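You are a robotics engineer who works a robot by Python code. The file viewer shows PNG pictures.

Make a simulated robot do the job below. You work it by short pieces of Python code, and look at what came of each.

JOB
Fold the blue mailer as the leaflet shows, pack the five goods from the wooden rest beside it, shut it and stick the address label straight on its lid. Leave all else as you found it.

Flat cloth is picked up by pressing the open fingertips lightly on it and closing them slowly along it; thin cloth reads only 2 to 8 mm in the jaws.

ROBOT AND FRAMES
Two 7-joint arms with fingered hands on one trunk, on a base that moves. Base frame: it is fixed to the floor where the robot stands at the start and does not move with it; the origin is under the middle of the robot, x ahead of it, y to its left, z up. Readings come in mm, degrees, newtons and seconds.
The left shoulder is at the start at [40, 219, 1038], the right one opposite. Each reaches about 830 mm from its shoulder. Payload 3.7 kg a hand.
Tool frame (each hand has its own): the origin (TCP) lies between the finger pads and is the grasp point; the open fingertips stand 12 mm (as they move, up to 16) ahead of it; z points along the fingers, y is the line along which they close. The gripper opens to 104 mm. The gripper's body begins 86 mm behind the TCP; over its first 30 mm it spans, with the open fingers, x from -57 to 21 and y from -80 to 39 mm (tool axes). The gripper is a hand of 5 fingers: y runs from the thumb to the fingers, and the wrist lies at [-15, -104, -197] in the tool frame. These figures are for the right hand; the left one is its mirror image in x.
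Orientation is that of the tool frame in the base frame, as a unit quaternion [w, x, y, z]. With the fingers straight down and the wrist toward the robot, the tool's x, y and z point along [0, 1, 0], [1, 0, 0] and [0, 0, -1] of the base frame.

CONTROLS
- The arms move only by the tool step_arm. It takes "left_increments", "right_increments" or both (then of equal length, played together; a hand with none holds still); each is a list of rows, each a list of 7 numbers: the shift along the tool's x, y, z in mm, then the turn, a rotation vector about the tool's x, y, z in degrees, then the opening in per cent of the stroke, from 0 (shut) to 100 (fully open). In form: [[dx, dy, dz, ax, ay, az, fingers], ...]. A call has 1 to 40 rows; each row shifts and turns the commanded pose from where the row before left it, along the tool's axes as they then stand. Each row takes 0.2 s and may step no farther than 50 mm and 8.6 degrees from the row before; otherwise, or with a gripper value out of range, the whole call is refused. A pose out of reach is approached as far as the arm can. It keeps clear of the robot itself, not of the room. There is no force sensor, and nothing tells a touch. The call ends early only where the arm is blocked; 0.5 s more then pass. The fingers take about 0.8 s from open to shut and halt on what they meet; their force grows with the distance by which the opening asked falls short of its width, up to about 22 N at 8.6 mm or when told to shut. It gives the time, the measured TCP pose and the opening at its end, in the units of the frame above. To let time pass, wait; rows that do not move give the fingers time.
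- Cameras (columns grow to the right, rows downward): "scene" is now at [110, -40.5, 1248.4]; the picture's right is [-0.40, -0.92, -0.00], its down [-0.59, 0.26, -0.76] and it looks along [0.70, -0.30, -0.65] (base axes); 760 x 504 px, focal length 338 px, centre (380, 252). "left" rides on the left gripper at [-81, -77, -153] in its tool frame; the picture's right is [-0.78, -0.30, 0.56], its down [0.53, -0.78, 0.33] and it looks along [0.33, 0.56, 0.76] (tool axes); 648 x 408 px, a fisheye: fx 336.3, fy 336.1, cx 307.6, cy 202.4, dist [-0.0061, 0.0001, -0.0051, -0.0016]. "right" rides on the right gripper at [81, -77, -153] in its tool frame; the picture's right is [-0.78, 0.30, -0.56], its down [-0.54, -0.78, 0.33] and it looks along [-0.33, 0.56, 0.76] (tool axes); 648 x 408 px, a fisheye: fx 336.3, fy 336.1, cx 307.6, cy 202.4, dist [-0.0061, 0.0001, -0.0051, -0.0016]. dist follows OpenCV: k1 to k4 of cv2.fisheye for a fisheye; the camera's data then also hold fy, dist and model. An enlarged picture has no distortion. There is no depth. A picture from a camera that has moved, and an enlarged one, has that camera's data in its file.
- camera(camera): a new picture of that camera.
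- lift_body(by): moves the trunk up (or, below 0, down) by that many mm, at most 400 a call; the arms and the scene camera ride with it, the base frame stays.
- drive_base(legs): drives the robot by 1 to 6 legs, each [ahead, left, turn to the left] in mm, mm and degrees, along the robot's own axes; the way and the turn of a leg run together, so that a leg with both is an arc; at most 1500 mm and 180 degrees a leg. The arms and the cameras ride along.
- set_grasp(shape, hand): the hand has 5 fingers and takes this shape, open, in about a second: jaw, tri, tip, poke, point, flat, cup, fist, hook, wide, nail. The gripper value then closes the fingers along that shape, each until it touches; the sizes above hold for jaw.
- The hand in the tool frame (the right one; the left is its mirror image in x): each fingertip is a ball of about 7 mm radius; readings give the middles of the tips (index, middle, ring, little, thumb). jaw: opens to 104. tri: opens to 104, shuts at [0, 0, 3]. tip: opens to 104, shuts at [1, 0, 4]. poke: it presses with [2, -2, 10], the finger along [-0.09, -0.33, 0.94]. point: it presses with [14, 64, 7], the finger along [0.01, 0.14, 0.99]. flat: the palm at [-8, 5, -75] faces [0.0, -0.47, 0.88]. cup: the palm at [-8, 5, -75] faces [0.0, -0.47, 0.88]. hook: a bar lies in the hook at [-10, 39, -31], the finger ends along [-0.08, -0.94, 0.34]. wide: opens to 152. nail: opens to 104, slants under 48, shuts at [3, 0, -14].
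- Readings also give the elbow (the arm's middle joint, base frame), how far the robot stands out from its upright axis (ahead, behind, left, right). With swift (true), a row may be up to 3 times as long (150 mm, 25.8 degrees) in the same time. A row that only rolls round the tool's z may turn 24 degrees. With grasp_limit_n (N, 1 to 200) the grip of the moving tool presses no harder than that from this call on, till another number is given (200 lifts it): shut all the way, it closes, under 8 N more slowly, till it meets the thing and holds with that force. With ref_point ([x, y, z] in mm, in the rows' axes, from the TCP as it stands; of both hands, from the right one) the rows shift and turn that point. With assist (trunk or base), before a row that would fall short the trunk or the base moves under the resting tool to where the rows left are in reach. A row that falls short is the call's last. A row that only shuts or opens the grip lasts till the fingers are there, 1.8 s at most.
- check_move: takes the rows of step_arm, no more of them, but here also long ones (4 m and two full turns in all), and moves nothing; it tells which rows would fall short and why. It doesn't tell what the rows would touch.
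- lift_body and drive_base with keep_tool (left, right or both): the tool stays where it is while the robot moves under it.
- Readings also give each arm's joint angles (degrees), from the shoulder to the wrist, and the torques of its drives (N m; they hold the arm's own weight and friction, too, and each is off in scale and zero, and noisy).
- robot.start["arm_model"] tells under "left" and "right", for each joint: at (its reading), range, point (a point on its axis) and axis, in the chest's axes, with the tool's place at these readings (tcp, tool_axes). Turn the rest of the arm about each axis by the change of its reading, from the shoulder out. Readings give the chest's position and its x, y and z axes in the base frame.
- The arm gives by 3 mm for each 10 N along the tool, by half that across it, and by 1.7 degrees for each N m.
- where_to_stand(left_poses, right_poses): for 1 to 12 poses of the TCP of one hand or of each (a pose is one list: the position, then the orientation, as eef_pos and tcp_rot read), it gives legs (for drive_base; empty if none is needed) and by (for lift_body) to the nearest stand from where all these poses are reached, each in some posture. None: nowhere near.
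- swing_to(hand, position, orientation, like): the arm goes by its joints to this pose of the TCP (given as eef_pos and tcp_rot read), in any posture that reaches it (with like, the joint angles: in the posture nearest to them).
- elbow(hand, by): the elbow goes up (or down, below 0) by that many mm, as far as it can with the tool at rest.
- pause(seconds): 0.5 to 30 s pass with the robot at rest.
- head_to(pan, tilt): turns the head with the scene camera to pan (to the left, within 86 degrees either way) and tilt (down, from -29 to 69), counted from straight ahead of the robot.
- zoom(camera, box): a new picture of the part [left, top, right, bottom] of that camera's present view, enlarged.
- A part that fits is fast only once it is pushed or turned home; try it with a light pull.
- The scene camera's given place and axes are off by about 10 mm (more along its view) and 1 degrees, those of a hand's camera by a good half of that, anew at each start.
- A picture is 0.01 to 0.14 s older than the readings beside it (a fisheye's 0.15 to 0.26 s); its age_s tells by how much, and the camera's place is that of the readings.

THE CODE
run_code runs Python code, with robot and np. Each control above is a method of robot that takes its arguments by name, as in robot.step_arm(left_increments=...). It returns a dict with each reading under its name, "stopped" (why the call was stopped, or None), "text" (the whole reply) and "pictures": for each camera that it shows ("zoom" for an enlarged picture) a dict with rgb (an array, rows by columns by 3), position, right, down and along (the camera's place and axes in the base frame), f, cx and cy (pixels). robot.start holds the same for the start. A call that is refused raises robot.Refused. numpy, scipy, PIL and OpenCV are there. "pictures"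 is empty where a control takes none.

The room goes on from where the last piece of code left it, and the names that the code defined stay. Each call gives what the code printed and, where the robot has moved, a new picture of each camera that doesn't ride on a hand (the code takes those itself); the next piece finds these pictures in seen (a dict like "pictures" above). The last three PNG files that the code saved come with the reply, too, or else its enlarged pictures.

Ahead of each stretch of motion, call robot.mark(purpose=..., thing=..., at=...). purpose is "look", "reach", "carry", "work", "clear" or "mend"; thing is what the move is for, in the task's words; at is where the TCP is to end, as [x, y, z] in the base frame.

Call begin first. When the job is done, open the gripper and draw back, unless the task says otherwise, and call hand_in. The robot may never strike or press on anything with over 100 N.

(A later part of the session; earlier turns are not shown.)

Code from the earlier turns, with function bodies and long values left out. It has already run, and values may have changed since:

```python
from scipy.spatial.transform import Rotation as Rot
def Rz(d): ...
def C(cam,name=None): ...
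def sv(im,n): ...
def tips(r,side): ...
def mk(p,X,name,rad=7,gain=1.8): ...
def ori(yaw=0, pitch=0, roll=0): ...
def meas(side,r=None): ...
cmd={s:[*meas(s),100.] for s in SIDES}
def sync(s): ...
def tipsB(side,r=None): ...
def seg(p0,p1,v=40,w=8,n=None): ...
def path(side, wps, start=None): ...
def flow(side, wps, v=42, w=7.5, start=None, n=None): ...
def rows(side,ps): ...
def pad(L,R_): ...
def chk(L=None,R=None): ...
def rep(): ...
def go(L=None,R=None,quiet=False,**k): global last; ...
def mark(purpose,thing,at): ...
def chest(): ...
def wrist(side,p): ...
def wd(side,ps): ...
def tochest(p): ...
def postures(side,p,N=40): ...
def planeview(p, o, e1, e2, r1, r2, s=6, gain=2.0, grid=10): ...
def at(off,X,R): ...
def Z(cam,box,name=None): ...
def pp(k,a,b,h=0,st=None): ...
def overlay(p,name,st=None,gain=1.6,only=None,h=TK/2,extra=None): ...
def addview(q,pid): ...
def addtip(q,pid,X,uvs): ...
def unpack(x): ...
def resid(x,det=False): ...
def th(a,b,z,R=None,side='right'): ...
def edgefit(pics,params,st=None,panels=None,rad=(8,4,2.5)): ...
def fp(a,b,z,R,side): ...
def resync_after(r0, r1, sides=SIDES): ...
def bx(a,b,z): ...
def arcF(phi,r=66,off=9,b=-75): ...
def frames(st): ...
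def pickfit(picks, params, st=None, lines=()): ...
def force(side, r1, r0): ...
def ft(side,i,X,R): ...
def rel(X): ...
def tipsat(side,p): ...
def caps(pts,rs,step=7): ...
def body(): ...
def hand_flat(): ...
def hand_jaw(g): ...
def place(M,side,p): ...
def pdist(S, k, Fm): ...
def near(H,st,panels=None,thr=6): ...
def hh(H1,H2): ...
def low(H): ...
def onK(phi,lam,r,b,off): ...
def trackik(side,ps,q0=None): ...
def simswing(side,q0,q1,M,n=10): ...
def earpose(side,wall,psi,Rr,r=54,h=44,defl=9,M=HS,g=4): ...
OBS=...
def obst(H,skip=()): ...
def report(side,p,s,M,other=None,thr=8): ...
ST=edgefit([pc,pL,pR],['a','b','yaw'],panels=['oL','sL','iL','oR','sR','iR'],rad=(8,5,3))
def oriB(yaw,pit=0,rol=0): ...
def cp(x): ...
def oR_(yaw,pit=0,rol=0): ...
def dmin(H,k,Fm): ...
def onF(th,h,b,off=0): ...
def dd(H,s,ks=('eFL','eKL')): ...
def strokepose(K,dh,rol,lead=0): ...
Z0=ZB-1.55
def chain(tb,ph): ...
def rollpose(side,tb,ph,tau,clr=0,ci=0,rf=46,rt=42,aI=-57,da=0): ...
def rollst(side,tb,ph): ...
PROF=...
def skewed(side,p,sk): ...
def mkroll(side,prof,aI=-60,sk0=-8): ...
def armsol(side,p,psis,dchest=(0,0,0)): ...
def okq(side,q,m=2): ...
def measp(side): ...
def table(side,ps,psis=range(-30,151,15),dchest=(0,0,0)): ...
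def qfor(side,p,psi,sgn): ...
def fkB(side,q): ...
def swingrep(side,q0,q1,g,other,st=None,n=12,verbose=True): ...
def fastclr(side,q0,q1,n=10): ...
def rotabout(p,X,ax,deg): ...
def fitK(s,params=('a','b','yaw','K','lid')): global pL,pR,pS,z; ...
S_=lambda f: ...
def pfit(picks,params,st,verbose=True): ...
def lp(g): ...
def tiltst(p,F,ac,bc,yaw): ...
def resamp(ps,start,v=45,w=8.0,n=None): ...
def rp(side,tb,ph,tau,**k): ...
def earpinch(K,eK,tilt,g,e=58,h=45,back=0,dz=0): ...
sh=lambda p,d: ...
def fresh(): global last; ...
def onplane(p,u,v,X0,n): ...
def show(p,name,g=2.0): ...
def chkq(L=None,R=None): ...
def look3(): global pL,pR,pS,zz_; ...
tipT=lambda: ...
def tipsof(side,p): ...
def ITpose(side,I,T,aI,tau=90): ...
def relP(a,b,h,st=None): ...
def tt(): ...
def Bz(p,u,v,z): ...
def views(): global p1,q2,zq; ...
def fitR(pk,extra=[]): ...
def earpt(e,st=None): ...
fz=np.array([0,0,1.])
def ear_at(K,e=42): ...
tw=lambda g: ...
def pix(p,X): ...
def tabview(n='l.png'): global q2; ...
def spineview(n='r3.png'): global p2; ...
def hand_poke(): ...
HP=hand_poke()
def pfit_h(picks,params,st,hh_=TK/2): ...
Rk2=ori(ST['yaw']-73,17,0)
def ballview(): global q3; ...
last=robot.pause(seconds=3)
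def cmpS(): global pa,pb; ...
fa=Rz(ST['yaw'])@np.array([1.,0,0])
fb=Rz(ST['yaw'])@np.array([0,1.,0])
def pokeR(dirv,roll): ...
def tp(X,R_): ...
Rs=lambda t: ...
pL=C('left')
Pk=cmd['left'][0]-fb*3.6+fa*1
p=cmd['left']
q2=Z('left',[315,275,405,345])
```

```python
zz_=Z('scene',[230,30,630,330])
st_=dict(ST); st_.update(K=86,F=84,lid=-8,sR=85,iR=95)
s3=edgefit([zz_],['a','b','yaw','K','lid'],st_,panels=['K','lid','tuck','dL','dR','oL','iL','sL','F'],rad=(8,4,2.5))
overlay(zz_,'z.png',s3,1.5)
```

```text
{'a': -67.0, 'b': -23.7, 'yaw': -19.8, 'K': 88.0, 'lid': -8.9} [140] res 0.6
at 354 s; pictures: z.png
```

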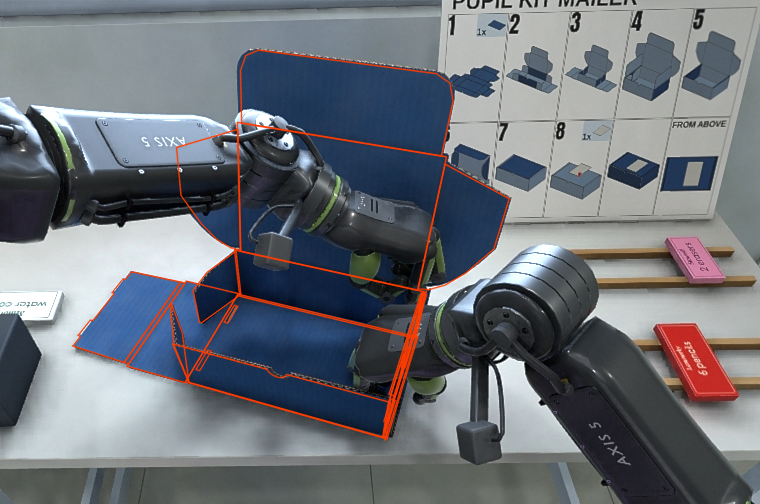

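```python
ST.update({k:float(s3[k]) for k in ['a','b','yaw','K','lid']}); ST.update(F=84,sR=85,iR=95,oR=90,eFL=58,eKL=68)
STnow=dict(ST)
print(OBS); print(last.get('chest_position'),[k for k in last.keys()][:60])
def setST(s_):
    global fa,fb
    ST.update(s_); fa=Rz(ST['yaw'])@np.array([1.,0,0]); fb=Rz(ST['yaw'])@np.array([0,1.,0])
def mkroll2(side,prof,rt,rf,aI=-58,sk0=-8):
    return [skewed(side,rollpose(side,*p_,aI=aI,rt=rt,rf=rf),sk0*np.clip(1-p_[0]/65,0,1)) for p_ in prof]
setST(dict(a=-135,b=-20,yaw=8,eFL=76,eKL=76))
RL=mkroll2('left',PROF,22,36)
for i,(p,pr) in enumerate(zip(RL,PROF)):
    if i%2==0 or i==len(RL)-1:
        H=place(hand_jaw(p[2]),'left',p); st_=rollst('left',pr[0],pr[1])
        print(pr[:3],round(p[2]),wd('left',[p])[0],obst(H),[x[:3] for x in near(H,st_,thr=3) if x[2] not in('index','thumb') or x[1] not in('iL','oL')][:3])
table('left',RL[::3]+[RL[-1]])
setST(STnow)
```

```text
{'disp': ([-192, 303, 800], [-22, 450, 873]), 'water': ([-8, 295, 800], [58, 440, 818]), 'rails': ([-122, -640, 800], [122, -355, 816]), 'red': ([-140, -525, 800], [-20, -460, 832]), 'leaflet': ([185, -660, 800], [400, -210, 1110]), 'table': ([-202, -660, 770], [405, 450, 800.7])}
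None ['stopped', 'text', 't', 'left_eef_pos', 'left_tcp_rot', 'left_finger_gap', 'left_shape', 'left_fingertips', 'left_joint angles', 'left_joint torques', 'left_elbow', 'right_eef_pos', 'right_tcp_rot', 'right_finger_gap', 'right_shape', 'right_fingertips', 'right_joint angles', 'right_joint torques', 'right_elbow', "left joints allow a turn about the tool's z of", 'trunk travel left (down, up)', 'robot x, y, heading', 'stands out', 'chest position', 'chest axes', 'head pan, tilt', 'pictures']
(0, 0, 14) 47 468.0 (12, 'table', 'middle') []
(12, 2, 17) 48 474.0 (11, 'table', 'ring') []
(23, 11, 21) 49 479.0 (14, 'table', 'thumb') []
(33, 21, 26) 50 479.0 (19, 'table', 'thumb') []
(43, 31, 32) 51 471.0 (25, 'table', 'thumb') []
(53, 41, 38) 51 455.0 (32, 'table', 'thumb') []
(63, 51, 46) 50 434.0 (38, 'table', 'thumb') []
(73, 61, 54) 49 407.0 (45, 'table', 'thumb') []
(83, 72, 62) 48 378.0 (49, 'table', 'thumb') []
(90, 87, 70) 45 362.0 (50, 'table', 'thumb') []
(90, 110, 80) 39 371.0 (50, 'table', 'thumb') [(1.9, 'iL', 'middle')]
(90, 134, 87) 31 385.0 (50, 'table', 'thumb') [(0.3, 'iL', 'middle')]
(90, 158, 90) 22 400.0 (44, 'table', 'middle') [(-0.2, 'iL', 'middle'), (2.6, 'iL', 'ring')]
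(90, 180, 90) 13 418.0 (37, 'table', 'middle') [(-1.0, 'sL', 'thumb'), (-0.2, 'iL', 'middle'), (1.5, 'eFL', 'thumb')]
0 - -30: -127 -61 -139 | -15: -114 -71 -146 | 0: -103 -81 -149 | 15: -92 -91 -151 | 30: -82 -102 -150
0 + -30: 52 61 40 | -15: 65 71 33 | 0: 76 81 30 | 15: 87 91 28 | 30: 97 102 29
1 - -30: -149 -64 -141 | -15: -134 -70 -150 | 0: -122 -78 -156 | 15: -111 -88 -161 | 30: -100 -98 -164 | 45: -90 -108 -165
1 + -30: 30 64 38 | -15: 45 70 29 | 0: 57 78 23 | 15: 68 88 18 | 30: 79 98 15 | 45: 89 108 14
2 - 0: -151 -70 -155 | 15: -137 -77 -164
2 + -30: 0 65 46 | -15: 14 67 35 | 0: 28 70 24 | 15: 42 77 15 | 30: 54 84 8 | 45: 64 93 3 | 60: 75 103 0
3 - -30: 142 -73 -119 | -15: 156 -67 -129 | 30: -157 -67 -164 | 90: -110 -98 166 | 105: -100 -109 163
3 + -30: -37 73 60 | -15: -23 67 50 | 0: -8 64 39 | 15: 7 64 27 | 30: 22 67 15 | 45: 36 72 5 | 60: 48 79 -2 | 75: 59 88 -8 | 90: 69 98 -13 | 105: 79 109 -16
4 - -15: 122 -75 -111 | 0: 134 -66 -119 | 15: 149 -59 -129 | 90: -130 -69 168 | 105: -118 -79 161 | 120: -108 -90 156 | 135: -99 -101 153
4 + -15: -57 75 68 | 0: -45 66 60 | 15: -30 59 50 | 30: -14 54 37 | 45: 3 53 23 | 60: 20 56 9 | 75: 36 61 -2 | 90: 49 69 -11 | 105: 61 79 -18 | 120: 71 90 -23 | 135: 80 101 -26
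5 - -15: 94 -85 -94 | 0: 103 -73 -96 | 15: 113 -61 -100 | 30: 125 -50 -108 | 45: 142 -41 -120 | 105: -128 -48 167 | 120: -114 -59 159
5 + -15: -85 85 85 | 0: -76 73 83 | 15: -66 61 79 | 30: -54 50 71 | 45: -37 41 59 | 60: -15 35 41 | 75: 10 35 19 | 90: 34 40 0 | 105: 51 48 -12 | 120: 65 59 -20
6 - -15: 67 -98 -78 | 0: 75 -86 -74 | 15: 82 -73 -72 | 30: 89 -60 -70 | 45: 97 -47 -71 | 60: 107 -34 -76 | 75: 126 -22 -88 | 105: -143 -18 -167
6 + -15: -112 98 101 | 0: -104 86 105 | 15: -97 73 108 | 30: -90 60 109 | 45: -82 47 108 | 60: -72 34 103 | 75: -53 22 91 | 90: -14 15 58 | 105: 36 17 12 | 120: 63 28 -9
7 - 0: 56 -106 -59 | 15: 66 -95 -52 | 30: 73 -83 -48 | 45: 80 -70 -45 | 60: 88 -58 -44 | 75: 96 -45 -45 | 90: 107 -32 -49 | 105: 127 -21 -62
7 + 0: -122 106 120 | 15: -113 95 127 | 30: -106 83 131 | 45: -99 70 134 | 60: -91 58 135 | 75: -83 45 134 | 90: -72 32 130 | 105: -52 21 117 | 120: -10 14 81
8 - 30: 57 -104 -36 | 45: 67 -93 -30 | 60: 75 -81 -26 | 75: 83 -69 -24 | 90: 91 -57 -23 | 105: 101 -44 -25 | 120: 114 -33 -31 | 135: 136 -22 -46
8 + 30: -122 104 143 | 45: -112 93 149 | 60: -104 81 153 | 75: -96 69 155 | 90: -88 57 156 | 105: -78 44 154 | 120: -65 33 148 | 135: -43 22 133
9 - 45: 56 -108 -25 | 60: 66 -97 -19 | 75: 75 -86 -16 | 90: 84 -74 -14 | 105: 93 -62 -13 | 120: 103 -50 -15 | 135: 116 -39 -21
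9 + 45: -123 108 154 | 60: -113 97 160 | 75: -104 86 163 | 90: -95 74 165 | 105: -86 62 166 | 120: -76 50 164 | 135: -63 39 158
at 354 s; pictures: none, as the robot has not moved
```

```python
STt=dict(STnow); STt.update(a=-135,b=-20,yaw=8)
def boxmove(p,s0,s1):
    M=Rz(s1['yaw']-s0['yaw']); c0=np.array([s0['a'],s0['b'],0]); c1=np.array([s1['a'],s1['b'],0])
    return (c1+M@(p[0]-c0),M@p[1],p[2])
tt(); print(rel(cmd['right'][0]))
Rst=Rot.from_rotvec(Rz(8)@np.array([0,1.,0])*np.radians(-8)).as_matrix()@ori(8-85,4,0)
wl=[(np.array([-112,-75,940.]),ori(-88,16,0),100),(np.array([-165,60,955.]),ori(-82,10,0),100),(np.array([-178,215,945.]),Rst,100)]
Ll=flow('left',wl,v=45,w=7)
p=cmd['right']; pin=(p[0]-fz*1.0+fb*0,p[1],0)
pe=boxmove(pin,STnow,STt)
Rr=[(p[0],p[1],12),pin,pin,pin]+resamp([pe],pin,v=12,w=5.5)
print(len(Ll),len(Rr),chkq(L=Ll,R=Rr))
n=max(len(Ll),len(Rr))
for i in range(n):
    f=np.clip((i-3)/(len(Rr)-4),0,1); pr=Rr[min(i,len(Rr)-1)]
    st_=dict(STnow); yw=STnow['yaw']+f*(STt['yaw']-STnow['yaw']); M=Rz(yw-STnow['yaw']); c=pr[0]+M@(np.array([STnow['a'],STnow['b'],0])-pin[0])
    st_.update(a=c[0],b=c[1],yaw=yw); H=place(HP,'left',Ll[min(i,len(Ll)-1)])
    print(i,round(yw),hh(H,place(hand_jaw(5),'right',pr)),near(H,st_,thr=25)[:1])
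```

```text
left [[25.3, -112.7, 97.4], [32.6, -92.7, 144.6], [46.6, -84.2, 150.4], [56.1, -77.0, 156.9], [18.7, -100.3, 138.7]]
right [[-51.6, -105.3, 35.8], [-35.9, -103.6, 41.3], [-20.8, -102.2, 50.1], [-11.4, -98.3, 65.4], [-45.2, -145.5, 43.4]]
[ -46.8 -125.   844.4]
9 10 check 10 : every row is in reach
0 -20 (10, 'index', 'little') []
1 -20 (8, 'index', 'palm') []
2 -20 (39, 'index', 'palm') []
3 -20 (74, 'index', 'palm') []
4 -15 (112, 'middle', 'palm') []
5 -11 (152, 'middle', 'palm') []
6 -6 (194, 'middle', 'palm') []
7 -1 (237, 'middle', 'palm') []
8 3 (280, 'middle', 'palm') []
9 8 (283, 'middle', 'palm') []
at 354 s; pictures: scene
```

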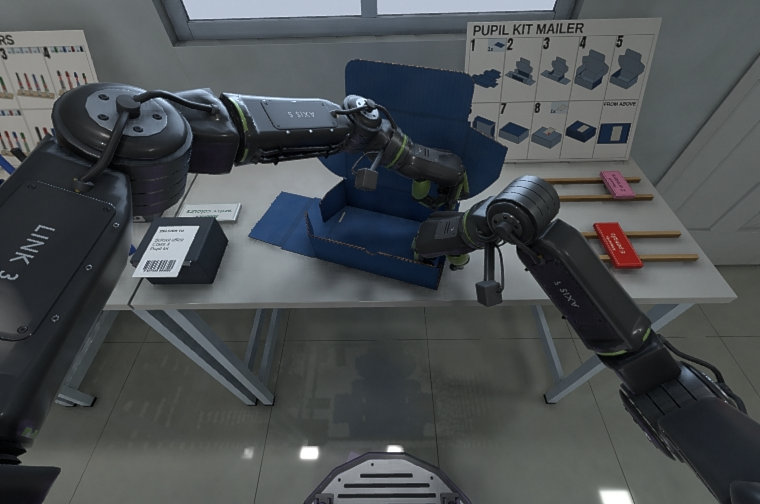

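```python
wl[0]=(np.array([-76,-70,935.]),ori(-90,16,0),100); wl[1]=(np.array([-150,60,955.]),ori(-84,10,0),100)
Ll=flow('left',wl,v=45,w=7)
St2=dict(STt); St2['yaw']=10
pe=boxmove(pin,STnow,St2)
Rr=[(p[0],p[1],12),pin,pin,pin]+resamp([pe],pin,v=12,w=5.0)
print(chkq(L=Ll,R=Rr))
mark('carry','mailer (turn it so the left panel overhangs the table edge)',pe[0])
go(L=Ll,R=Rr,grasp_limit_n=16)
zz_=Z('scene',[230,30,630,330])
s3=edgefit([zz_],['a','b','yaw','K','lid'],STt,panels=['K','lid','tuck','dL','dR','oL','iL','sL','F'],rad=(14,8,4,2.5))
overlay(zz_,'z.png',s3,1.5)
```

```text
check 10 : every row is in reach
t 357.5 | ["left joints allow a turn about the tool's z of: [310.0, -20.0]", "right joints allow a turn about the tool's z of: [60.0, -260.0]"]
left P [-176.1  216.4  947.8] err [1.9 1.4 2.8] rot [-0.2  0.5  0.1] gap 0.0 q [ 118.   68. -126.  110.  -54.   44.  122.]
right P [-161.3 -149.7  845.8] err [-1.9  1.5  2.4] rot [-0.1  0.3 -0. ] gap 4.2 q [  34.   32.  -30.  108. -113.   88.  117.]
{'a': -114.9, 'b': -26.2, 'yaw': 3.2, 'K': 90.3, 'lid': -10.6} [143] res 0.55
at 358 s; pictures: scene, z.png
```

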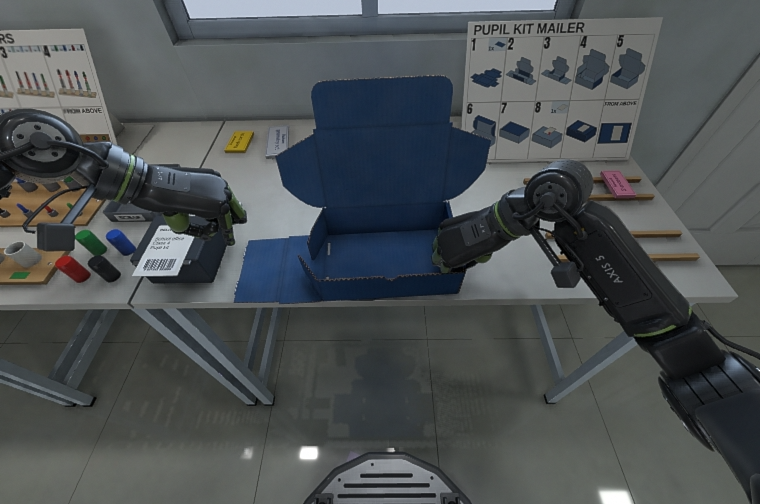

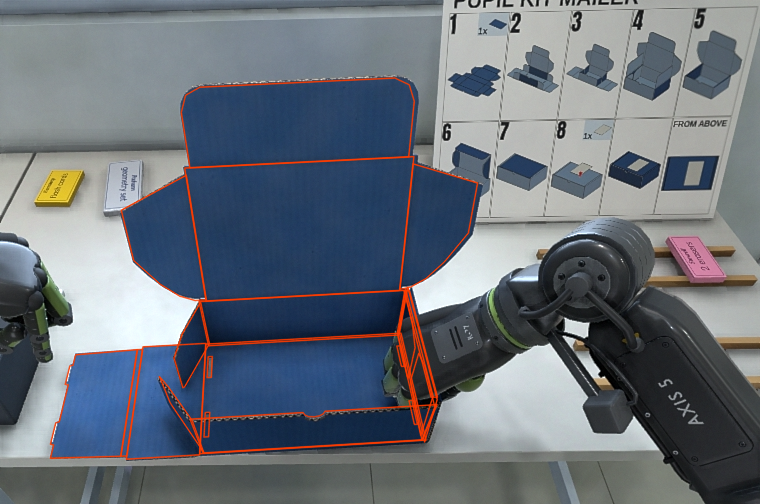

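```python
s0=dict(s3); s1=dict(s3); s1.update(a=-142,b=-24,yaw=9.5)
pe=boxmove(cmd['right'],s0,s1)
Rr=resamp([pe],cmd['right'],v=8,w=3); print(len(Rr),chkq(R=Rr))
mark('carry','mailer (turn it so the left panel overhangs the table edge)',pe[0])
go(R=Rr)
zz_=Z('scene',[230,30,630,330])
s3=edgefit([zz_],['a','b','yaw','K','lid'],s1,panels=['K','lid','tuck','dL','dR','oL','iL','sL','F'],rad=(14,8,4,2.5))
overlay(zz_,'z.png',s3,1.5)
```

```text
3 check 3 : every row is in reach
t 358.6 | ["right joints allow a turn about the tool's z of: [70.0, -250.0]"]
left P [-176.3  216.6  947.8] err [1.7 1.6 2.8] rot [-0.2  0.5  0.1] gap 0.0 q [ 118.   68. -126.  110.  -54.   44.  122.]
right P [-173.9 -151.   845.5] err [-1.4  2.1  2.1] rot [ 0.1  0.3 -0.3] gap 4.1 q [  33.   33.  -30.  108. -109.   89.  112.]
{'a': -140.1, 'b': -23.8, 'yaw': 9.5, 'K': 90.8, 'lid': -10.8} [158] res 0.78
at 359 s; pictures: scene, z.png
```

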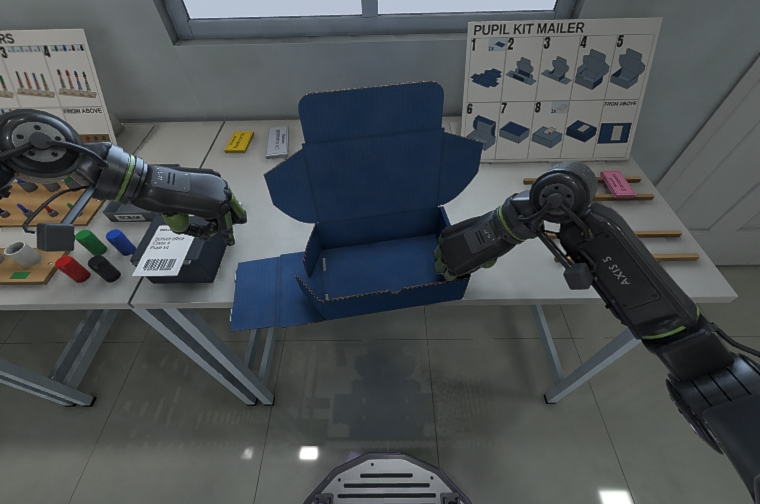

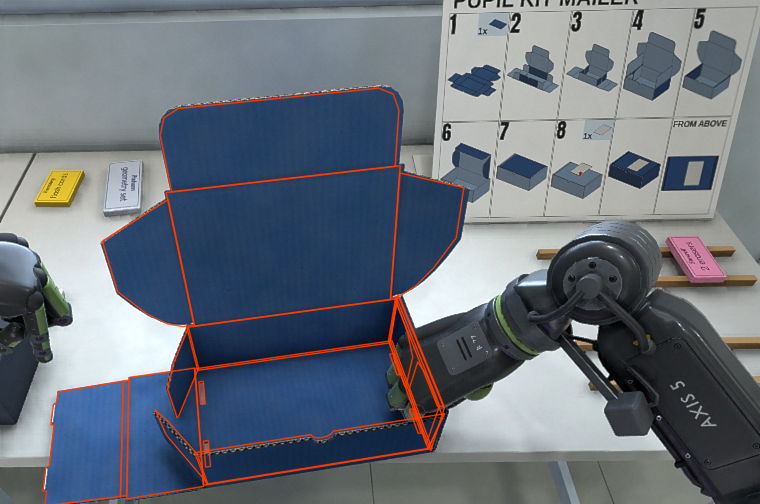

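```python
setST({k:float(s3[k]) for k in ['a','b','yaw','K','lid']}); ST.update(a=-141,K=88,lid=-8)
def tiltR(R_,deg): return Rot.from_rotvec(fb*np.radians(-deg)).as_matrix()@R_
Rh=tiltR(oriB(82,6,0),6)
p=cmd['right']
Ph=bx(0,-14,Z0+12)
wr_=[(p[0]+fz*30,p[1],22),(p[0]+fz*62+fb*6,p[1],20),(bx(-18,-55,Z0+100),tiltR(oriB(88,3,0),12),6),(Ph+fz*30,Rh,0),(Ph,Rh,0)]
Rr=flow('right',wr_,v=36,w=7,start=(p[0],p[1],22))
print(len(Rr),chkq(R=Rr))
for q in Rr:
    H=place(hand_jaw(q[2]),'right',q); print((rel(q[0])-[0,0,Z0]).round(0),round(q[2]),near(H,ST,thr=6)[:2])
HRh=place(hand_jaw(0),'right',(Ph,Rh,0))
Rst=tiltR(oriB(-86,4,0),6)
def strokeP(s_,h=32): 
    return (bx(-27,s_,Z0+h)-Rst@np.array([-6,59,3.]),Rst,100)
for s_,st2 in ((176,dict(eFL=58,eKL=68)),(140,dict(eFL=80,eKL=80)),(110,dict(eFL=110,eKL=110))):
    st_=dict(ST); st_.update(st2); H=place(hand_jaw(100),'left',strokeP(s_)); print(s_,hh(H,HRh),obst(H,skip=('table',)),near(H,st_,thr=8)[:6],wd('left',[strokeP(s_)]))
```

```text
7 check 7 : every row is in reach
[ -52. -122.   76.] 22 [(2.8, 'iR', 'index', [-59, -219], 'out'), (5.3, 'iR', 'middle', [-43, -215], 'out')]
[ -52. -114.  103.] 19 []
[-36. -86. 102.] 12 []
[-18. -54. 100.] 6 []
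[ -6. -29.  80.] 3 []
[ -0. -14.  46.] 0 []
[  0. -14.  12.] 0 [(-1.0, 'base', 'thumb', [-1, -22], 'in'), (-0.2, 'base', 'index', [-5, -5], 'in')]
176 (148, 'middle', 'index') (41, 'disp', 'thumb') [] [379.]
140 (112, 'middle', 'index') (70, 'disp', 'thumb') [(-0.7, 'eFL', 'middle', [-105, 195], 'out'), (-0.4, 'eKL', 'ring', [115, 195], 'out'), (1.1, 'eFL', 'index', [-105, 178], 'out'), (6.7, 'eKL', 'little', [136, 186], 'out')] [375.]
110 (83, 'middle', 'index') (98, 'disp', 'thumb') [(0.5, 'eFL', 'index', [-105, 175], 'out'), (7.4, 'eFL', 'middle', [-105, 191], 'out')] [375.]
at 359 s; pictures: scene
```

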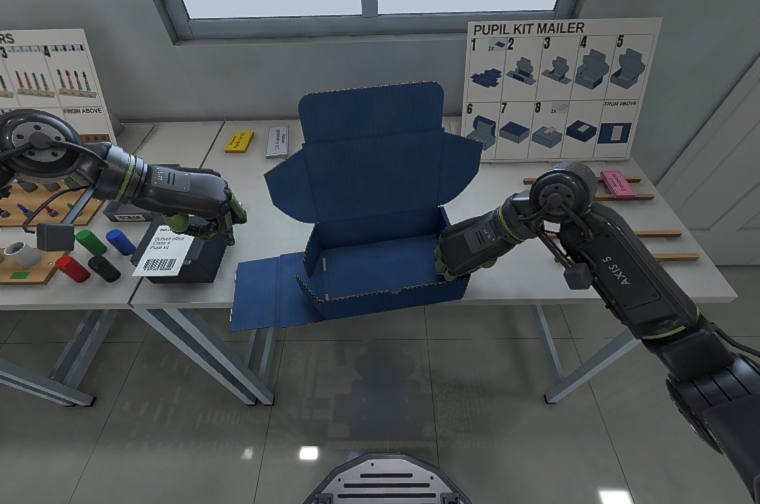

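```python
last=robot.set_grasp(shape='jaw',hand='left'); cmd['left'][2]=100
p=cmd['right']
mark('reach','base of the mailer (hold it down)',Ph)
go(R=[(p[0],p[1],30)],grasp_limit_n=200,quiet=True)
wr_=[(p[0]+fz*30,p[1],30),(p[0]+fz*64+fb*4,p[1],26),(bx(-18,-55,Z0+102),tiltR(oriB(88,3,0),12),6),(Ph+fz*30,Rh,0),(Ph+fz*2,Rh,0)]
Rr=flow('right',wr_,v=34,w=7)+[(Ph-fz*6,Rh,0)]
Ll=flow('left',[sh(strokeP(182),fz*35),strokeP(177)],v=25,w=7)
print(chkq(L=Ll,R=Rr))
go(L=Ll,R=Rr); tt()
look3(); overlay(pL,'l.png',ST,1.8,extra=tipsB('left')); overlay(zz_,'z.png',ST,1.5)
```

```text
check 9 : every row is in reach
t 363.2 | ["left joints allow a turn about the tool's z of: [320.0, -10.0]", "right joints allow a turn about the tool's z of: [50.0, -360.0]"]
left P [-203.9  205.8  836.2] err [0.9 0.7 2.9] rot [-0.2  0.1 -0.2] gap 102.2 q [  97.   67. -123.  111.  -62.   30.  119.]
right P [-139.1  -35.5  814.5] err [-0.5  2.2  6.2] rot [ 0.3 -0.2 -0. ] gap 0.0 q [  37.   17.  -35.   88. -112.   80.  124.]
left [[-26.1, 177.4, 34.8], [-8.8, 178.6, 36.9], [6.0, 179.7, 41.6], [20.9, 184.2, 61.6], [-27.6, 296.2, 27.0]]
right [[-7.1, -8.5, 7.2], [11.5, -11.8, 10.4], [28.0, -11.4, 15.4], [41.0, -13.9, 30.5], [1.5, -13.5, 11.7]]
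at 363 s; pictures: scene, l.png, z.png
```

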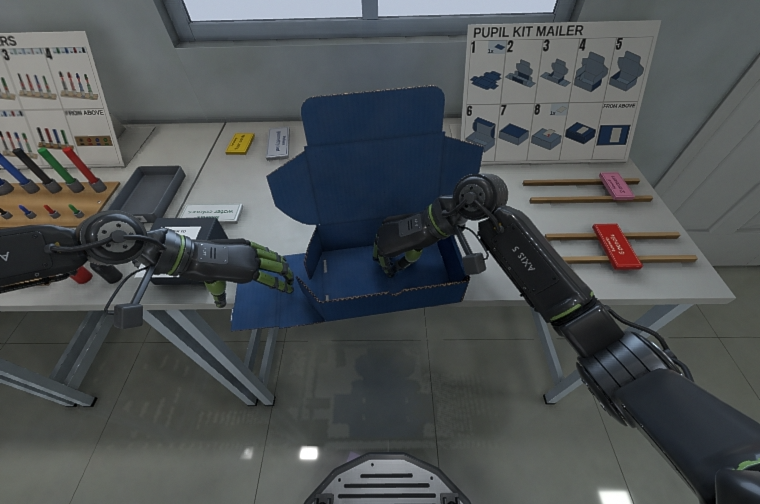

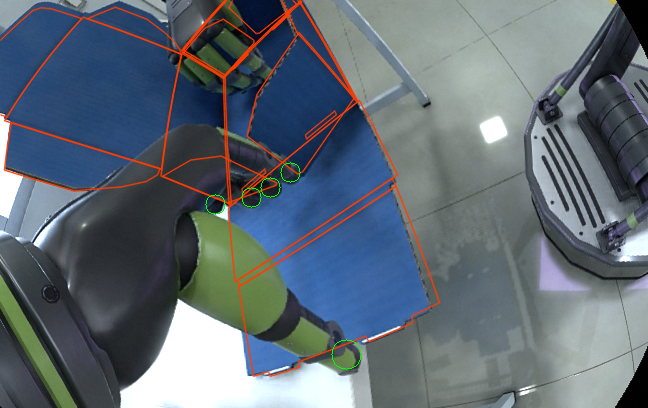

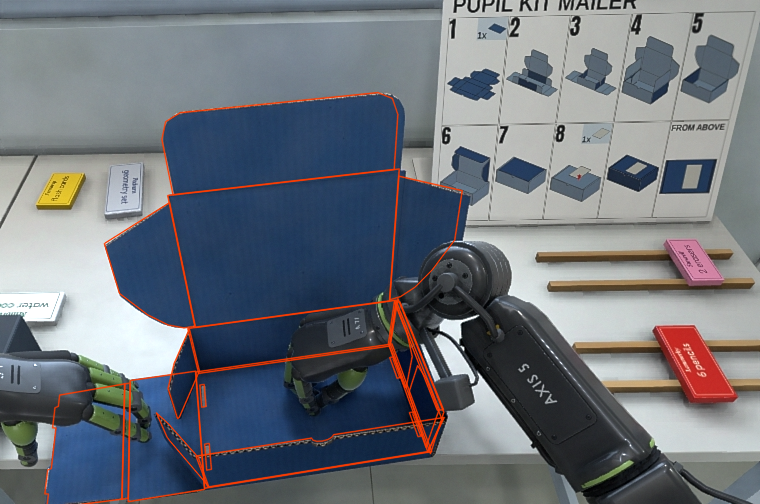

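```python
s3=edgefit([zz_,pL],['a','b','yaw'],ST,panels=['oL','iL','sL','F'],rad=(6,4,2.5))
s4=edgefit([pL],['a','b','yaw'],ST,panels=['oL','iL','sL'],rad=(6,4,2.5))
setST({k:float(s4[k]) for k in ['a','b','yaw']})
PROF2=[(tb,ph,min(tau,74) if tau<=70 else 70+(tau-70)*0.2,c) for tb,ph,tau,c in PROF]
RL=mkroll2('left',PROF2,22,36,aI=-57)
S0=RL[0]
stroke=[strokeP(s_) for s_ in (155,132,114,105)]
back=[strokeP(125,34),strokeP(160,42)]
idx=[24,21,18,14,10,6,3,0]
pos=[(-45,215,62),(-85,215,75),(-112,208,72),(-122,205,55),(-124,205,25),(-122,205,-5),(-115,205,-22)]
wps=[(bx(*x[:2],Z0+x[2]),RL[i][1],g) for x,i,g in zip(pos,idx,(85,70,60,52,48,47,47))]
pre=sh(S0,-fa*42-fz*7); wps+=[pre,sh(S0,-fa*8-fz*6)]
turn=resamp(wps,back[-1],v=45,w=8.3)
print(len(turn))
st_=dict(ST); st_.update(eFL=76,eKL=76)
for p in turn[1::2]+[turn[-1]]:
    H=place(hand_jaw(p[2]),'left',p); print((rel(p[0])-[0,0,Z0]).round(0),round(p[2]),wd('left',[p])[0],obst(H),[x[:3] for x in near(H,st_,thr=14)[:2]])
print(chkq(L=stroke+back+turn)); 
allp=stroke[-1:]+back[-1:]+turn[::2]+[S0]+RL[2::2]+[RL[-1]]
print(len(allp),robot.check_move(left_increments=rows('left',allp))['text'][:400])
```

```text
{'a': -144.7, 'b': -24.9, 'yaw': 7.6} [47, 37] res 0.71
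{'a': -141.6, 'b': -25.2, 'yaw': 8.2} [33] res 0.21
27
[-46. 215.  62.] 84 322.0 (49, 'table', 'index') []
[-73. 215.  71.] 74 308.0 (70, 'table', 'thumb') []
[-96. 212.  74.] 66 312.0 (80, 'table', 'thumb') []
[-113.  208.   70.] 59 332.0 (87, 'table', 'thumb') []
[-117.  206.   63.] 56 361.0 (85, 'table', 'thumb') []
[-122.  205.   56.] 52 398.0 (84, 'table', 'thumb') []
[-123.  205.   42.] 50 432.0 (82, 'table', 'thumb') []
[-124.  205.   28.] 48 466.0 (81, 'table', 'thumb') []
[-123.  205.   13.] 48 490.0 (78, 'table', 'ring') []
[-122.  205.   -1.] 47 505.0 (74, 'table', 'ring') []
[-119.  205.  -13.] 47 508.0 (71, 'table', 'ring') []
[-113.  206.  -22.] 47 498.0 (68, 'table', 'ring') []
[-105.  212.  -22.] 47 471.0 (61, 'table', 'middle') []
[-71. 213. -20.] 47 474.0 (27, 'table', 'middle') [(6.0, 'iL', 'index'), (9.0, 'oL', 'thumb')]
check 33 : every row is in reach
31 every row is in reach
left fingertips at the last pose, as now bent (base frame): [[432.0, -363.0, 830.0], [449.0, -365.0, 833.0], [463.0, -369.0, 840.0], [474.0, -375.0, 863.0], [437.0, -256.0, 880.0]]
at 363 s; pictures: scene
```

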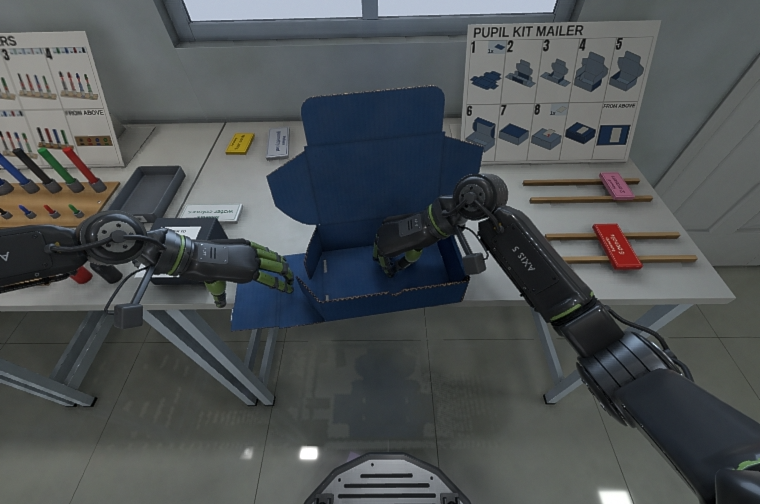

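```python
stroke=[strokeP(s_) for s_ in (155,132,114,105)]
back=[strokeP(125,34),strokeP(160,42)]
p=cmd['right']
mark('work','left ears of the mailer',stroke[-1][0])
go(L=stroke+[stroke[-1]]+back,R=[sh(p,-fz*3)])
look3(); st_=dict(ST); st_.update(eFL=80,eKL=80); overlay(pL,'l.png',st_,1.8)
zq=Z('scene',[270,215,380,330]); show(zq,'z.png',2.4); overlay(zq,'z2.png',st_,2.4)
```

```text
t 365.6 | ["left joints allow a turn about the tool's z of: [320.0, -10.0]", "right joints allow a turn about the tool's z of: [50.0, -360.0]"]
left P [-199.   191.2  846.6] err [0.1 3.1 3.3] rot [-0.4  0.2  0.1] gap 98.5 q [  98.   65. -123.  111.  -64.   30.  125.]
right P [-140.3  -33.7  814.6] err [-1.6  3.9  9.3] rot [ 0.6 -0.1  0.2] gap 0.0 q [  37.   17.  -35.   88. -112.   79.  124.]
at 366 s; pictures: scene, l.png, z.png, z2.png
```

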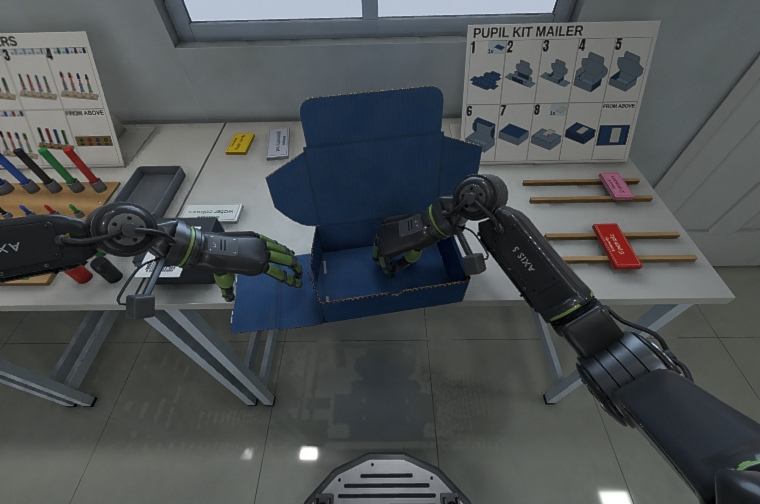

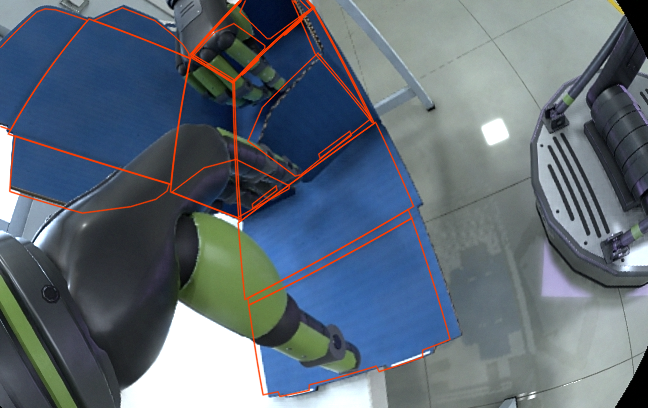

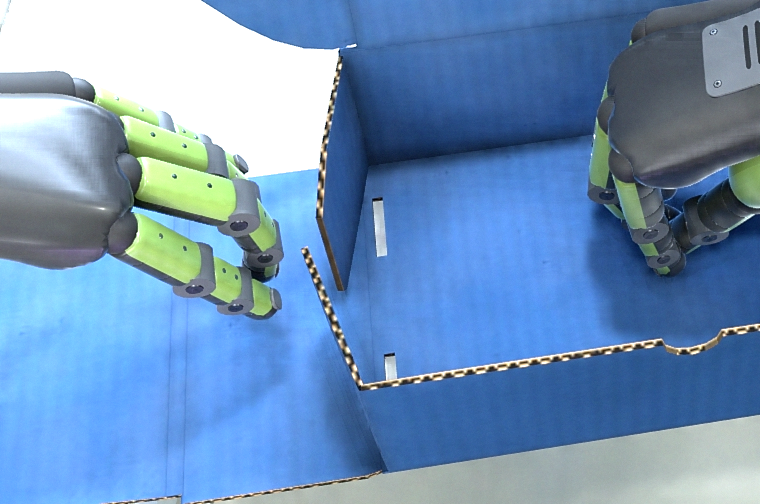

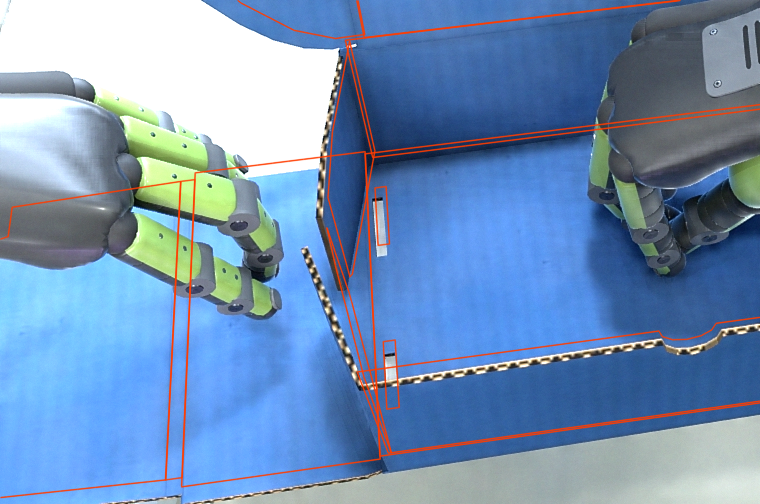

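```python
picks=[(zq,'base',58.2,114.4,383,198),(zq,'base',25.4,114.4,387,255),(zq,'base',25.4,119.4,376,256),(zq,'base',-25.4,114.4,395,353),
(zq,'eKL',154.3,119.9,341,55),(zq,'eKL',139.6,194.9,320,215),(zq,'eKL',85.3,194.9,343,290),(zq,'eFL',-139.6,194.9,306,249),(zq,'F',-157.3,120.4,361,386),(zq,'F',-157.3,10.6,663,341),(zq,'oL',-80.5,123.2,382,471),(zq,'oL',-76.4,202,181,497)]
s=pfit(picks,['a','b','yaw','K','F','eKL','eFL'],st_)
s4=edgefit([pL],['a','b','yaw'],s,panels=['oL','iL','sL'],rad=(6,4,2.5))
```

```text
{'a': -145.0, 'b': -24.9, 'yaw': 9.3, 'K': 89.6, 'F': 84.5, 'eKL': 79.2, 'eFL': 74.8} [-0.  0.  0.  0. -0.  1.  0. -0. -0. -0.  0.  0. -0.  0. -0. -1. -0.  0. -0. -0.  0.  1.  1. -1.]
{'a': -144.2, 'b': -24.7, 'yaw': 9.1} [37] res 0.25
at 366 s; pictures: none, as the robot has not moved
```

```python
setST({k:float(s[k]) for k in ['K','F','eKL','eFL']}); setST(dict(a=-144.5,b=-24.8,yaw=9.2))
RL=mkroll2('left',PROF2,22,36,aI=-57); S0=RL[0]
wps=[(bx(*x[:2],Z0+x[2]),RL[i][1],g) for x,i,g in zip(pos,idx,(85,70,60,52,48,47,47))]
wps+=[sh(S0,-fa*42-fz*9),sh(S0,-fz*8)]
turn=resamp(wps,cmd['left'],v=45,w=8.3)
print(len(turn),chkq(L=turn))
mark('reach','left side panel of the mailer',turn[-1][0])
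go(L=turn); tt()
pL=C('left'); overlay(pL,'l.png',ST,1.8,extra=tipsB('left'))
```

```text
27 check 27 : every row is in reach
t 371.7 | ["left joints allow a turn about the tool's z of: [270.0, -250.0]"]
left P [-241.2  175.9  782. ] err [-0.9  0.5  2.2] rot [-0.2  0.   0.1] gap 49.4 q [ -9.  12. -45.  86.  81.  89.  30.]
right P [-140.6  -33.9  814.6] err [-1.9  3.8  9.3] rot [ 0.8 -0.2  0.1] gap 0.0 q [  37.   17.  -35.   88. -112.   80.  124.]
left [[-57.5, 244.7, -14.7], [-53.2, 243.7, -31.2], [-52.7, 244.3, -48.0], [-59.8, 246.0, -66.6], [-64.5, 180.7, -17.8]]
right [[-5.1, -7.0, 7.7], [14.0, -9.5, 10.6], [30.5, -9.0, 15.5], [43.5, -11.4, 30.6], [4.5, -10.2, 12.4]]
at 372 s; pictures: scene, l.png
```

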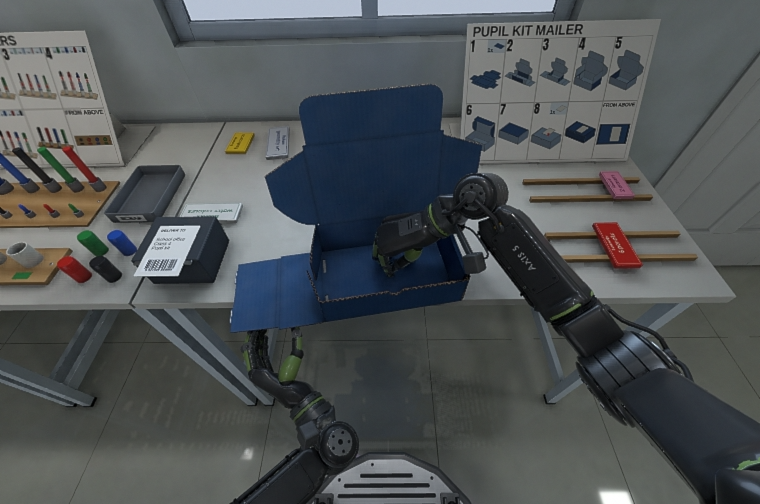

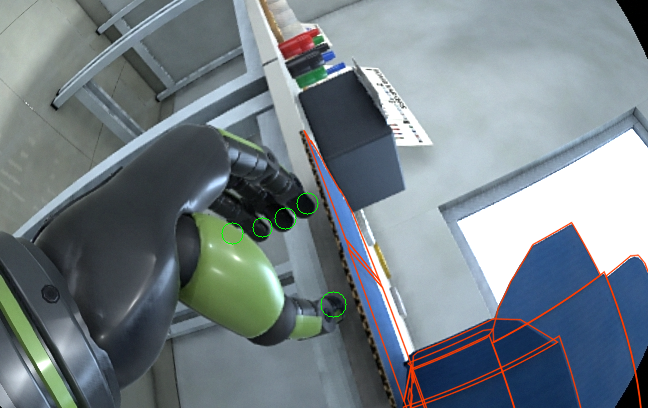

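```python
PL=[]
for tb,ph,tau,c in PROF2:
    rf=np.interp(ph,[0,60,87,180],[36,31,30,40]); rt=np.interp(ph,[0,110,150,180],[22,20,24,31]); c2=c if tb<78 else np.interp(tb,[78,90],[0,-2])
    PL.append(skewed('left',rollpose('left',tb,ph,tau,clr=c2,rf=rf,rt=rt,aI=-57),-8*np.clip(1-tb/65,0,1)))
part1=resamp(PL[:8],cmd['left'],v=16,w=7.5); print(len(part1),chkq(L=part1))
mark('work','left side wall of the mailer',part1[-1][0])
go(L=part1); tt()
look3(); zq=Z('scene',[240,200,400,340]); show(zq,'z.png',2.4); show(pL,'l.png',2.0)
```

```text
8 check 8 : every row is in reach
t 373.8 | ["left joints allow a turn about the tool's z of: [360.0, -290.0]"]
left P [-233.9  163.7  852.4] err [-2.   2.5 -0.3] rot [ 0.1  0.2 -0. ] gap 50.7 q [ -4.  28. -49.  87.  55.  88.   1.]
right P [-140.2  -33.5  815.1] err [-1.6  4.1  9.8] rot [ 0.5 -0.2  0.1] gap 0.0 q [  37.   17.  -35.   88. -112.   80.  124.]
left [[-56.3, 214.3, 79.1], [-47.8, 225.7, 69.6], [-43.1, 239.0, 60.5], [-45.4, 255.6, 49.5], [-56.1, 179.9, 22.9]]
right [[-4.9, -7.8, 9.4], [14.4, -9.2, 11.0], [30.9, -8.7, 16.0], [43.9, -11.1, 31.1], [5.0, -10.0, 12.9]]
at 374 s; pictures: scene, z.png, l.png
```

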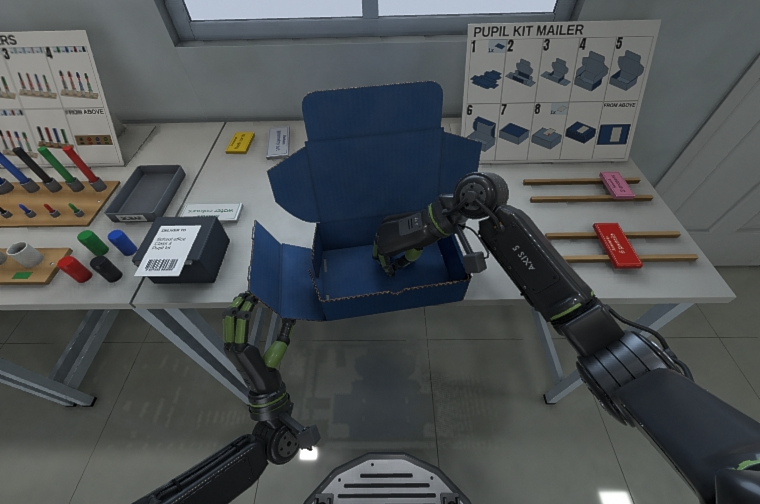

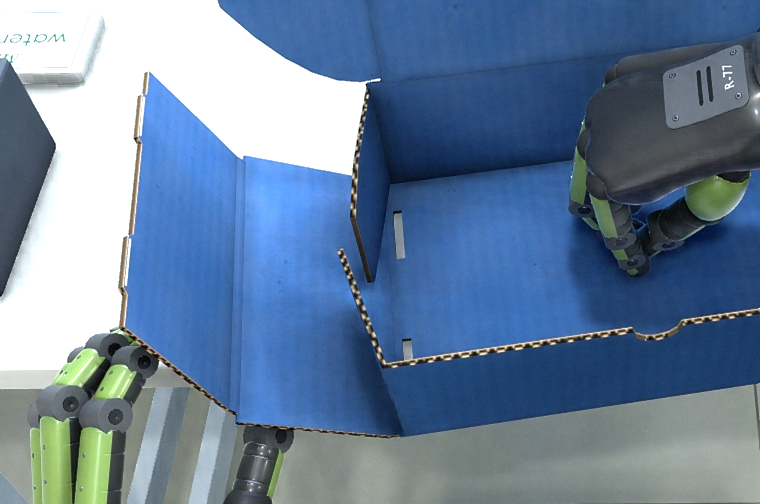

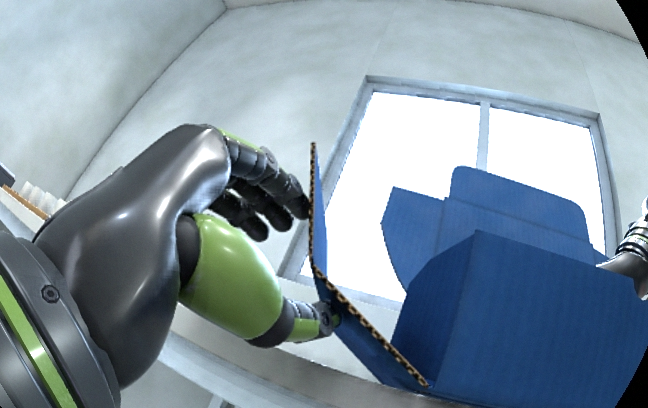

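```python
picks=[(zq,'base',58.2,114.4,401,211),(zq,'base',25.4,114.4,405,258),(zq,'base',25.4,119.4,396,259),(zq,'base',-25.4,114.4,411,339),
(zq,'eKL',154.3,119.9,368,90),(zq,'eKL',139.6,194.9,353,215),(zq,'eKL',85.3,194.9,370,281),(zq,'eFL',-139.6,194.9,341,250),(zq,'F',-157.3,120.4,384,365),(zq,'F',-157.3,10.6,634,330),(zq,'oL',-80.5,123.2,402,435),(zq,'oL',-80.5,202,238,423),(zq,'oL',80.5,202,245,157),(zq,'iL',73.6,284.7,148,73),(zq,'iL',-73.6,284.7,122,328),
(pL,'oL',-80.5,123.2,426,386),(pL,'oL',-80.5,202,325,279),(pL,'iL',-73.6,284.7,313,147)]
st_=dict(ST); st_.update(oL=30,sL=20,iL=20)
s=pfit(picks,['a','b','yaw','K','F','eKL','eFL','oL','iL','rol'],st_)
q2=Z('left',[290,240,370,320]); show(q2,'l.png',2.4); overlay(zq,'z.png',s,2.4)
```

```text
{'a': -142.2, 'b': -25.8, 'yaw': 9.3, 'K': 86.9, 'F': 83.3, 'eKL': 80.2, 'eFL': 76.0, 'oL': 28.6, 'iL': 23.8, 'rol': -0.6} [ 1. -0.  1. -0.  1.  0.  1. -1. -1. -1. -1.  0.  1.  1. -0. -1. -1.  1. -1. -1.  0.  0.  1. -1.  0.  0. -0.  0.  1.  0.  0. -1. -8. -5. -0. -1.]
at 374 s; pictures: l.png, z.png
```

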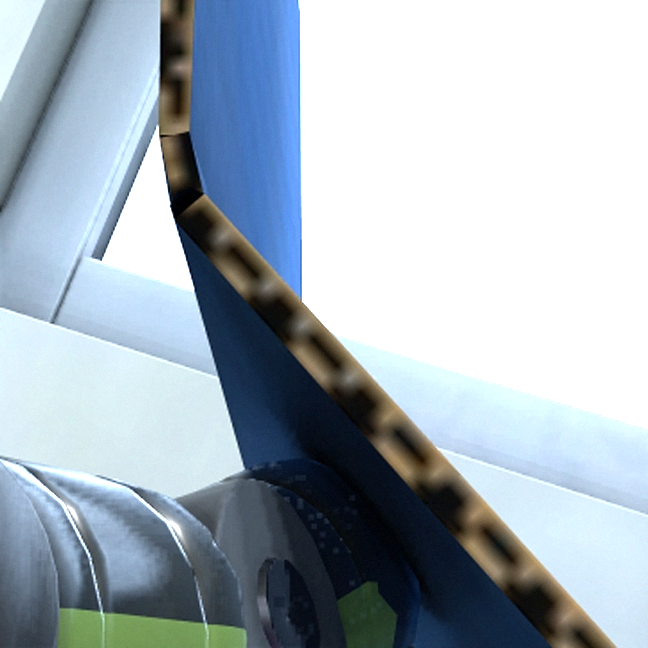

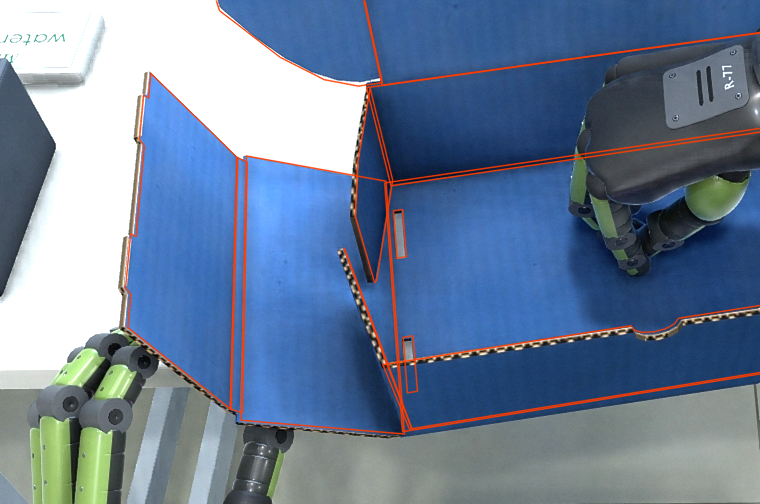

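```python
go(L=resamp(PL[8:9],cmd['left'],n=2)); tt()
zq=Z('scene',[240,200,400,340]); show(zq,'z.png',2.4); pL=C('left'); show(pL,'l.png',2.0)
```

```text
t 374.8 | ["left joints allow a turn about the tool's z of: [360.0, -290.0]"]
left P [-230.1  157.   860.3] err [-0.3  1.4  0.4] rot [ 0.3  0.4 -0.1] gap 51.4 q [ -4.  32. -49.  88.  52.  84.  -2.]
right P [-141.1  -36.5  816.5] err [-2.5  1.2 11.2] rot [ 0.4 -0.1  0.1] gap 0.0 q [  37.   17.  -35.   89. -112.   80.  124.]
left [[-52.7, 203.8, 89.6], [-45.0, 215.1, 81.2], [-39.5, 229.3, 74.2], [-40.7, 247.3, 65.6], [-53.2, 176.6, 28.3]]
right [[-3.3, -11.6, 10.2], [13.1, -10.8, 12.2], [29.5, -11.4, 17.3], [42.6, -13.8, 32.4], [4.1, -13.2, 15.0]]
at 375 s; pictures: scene, z.png, l.png
```

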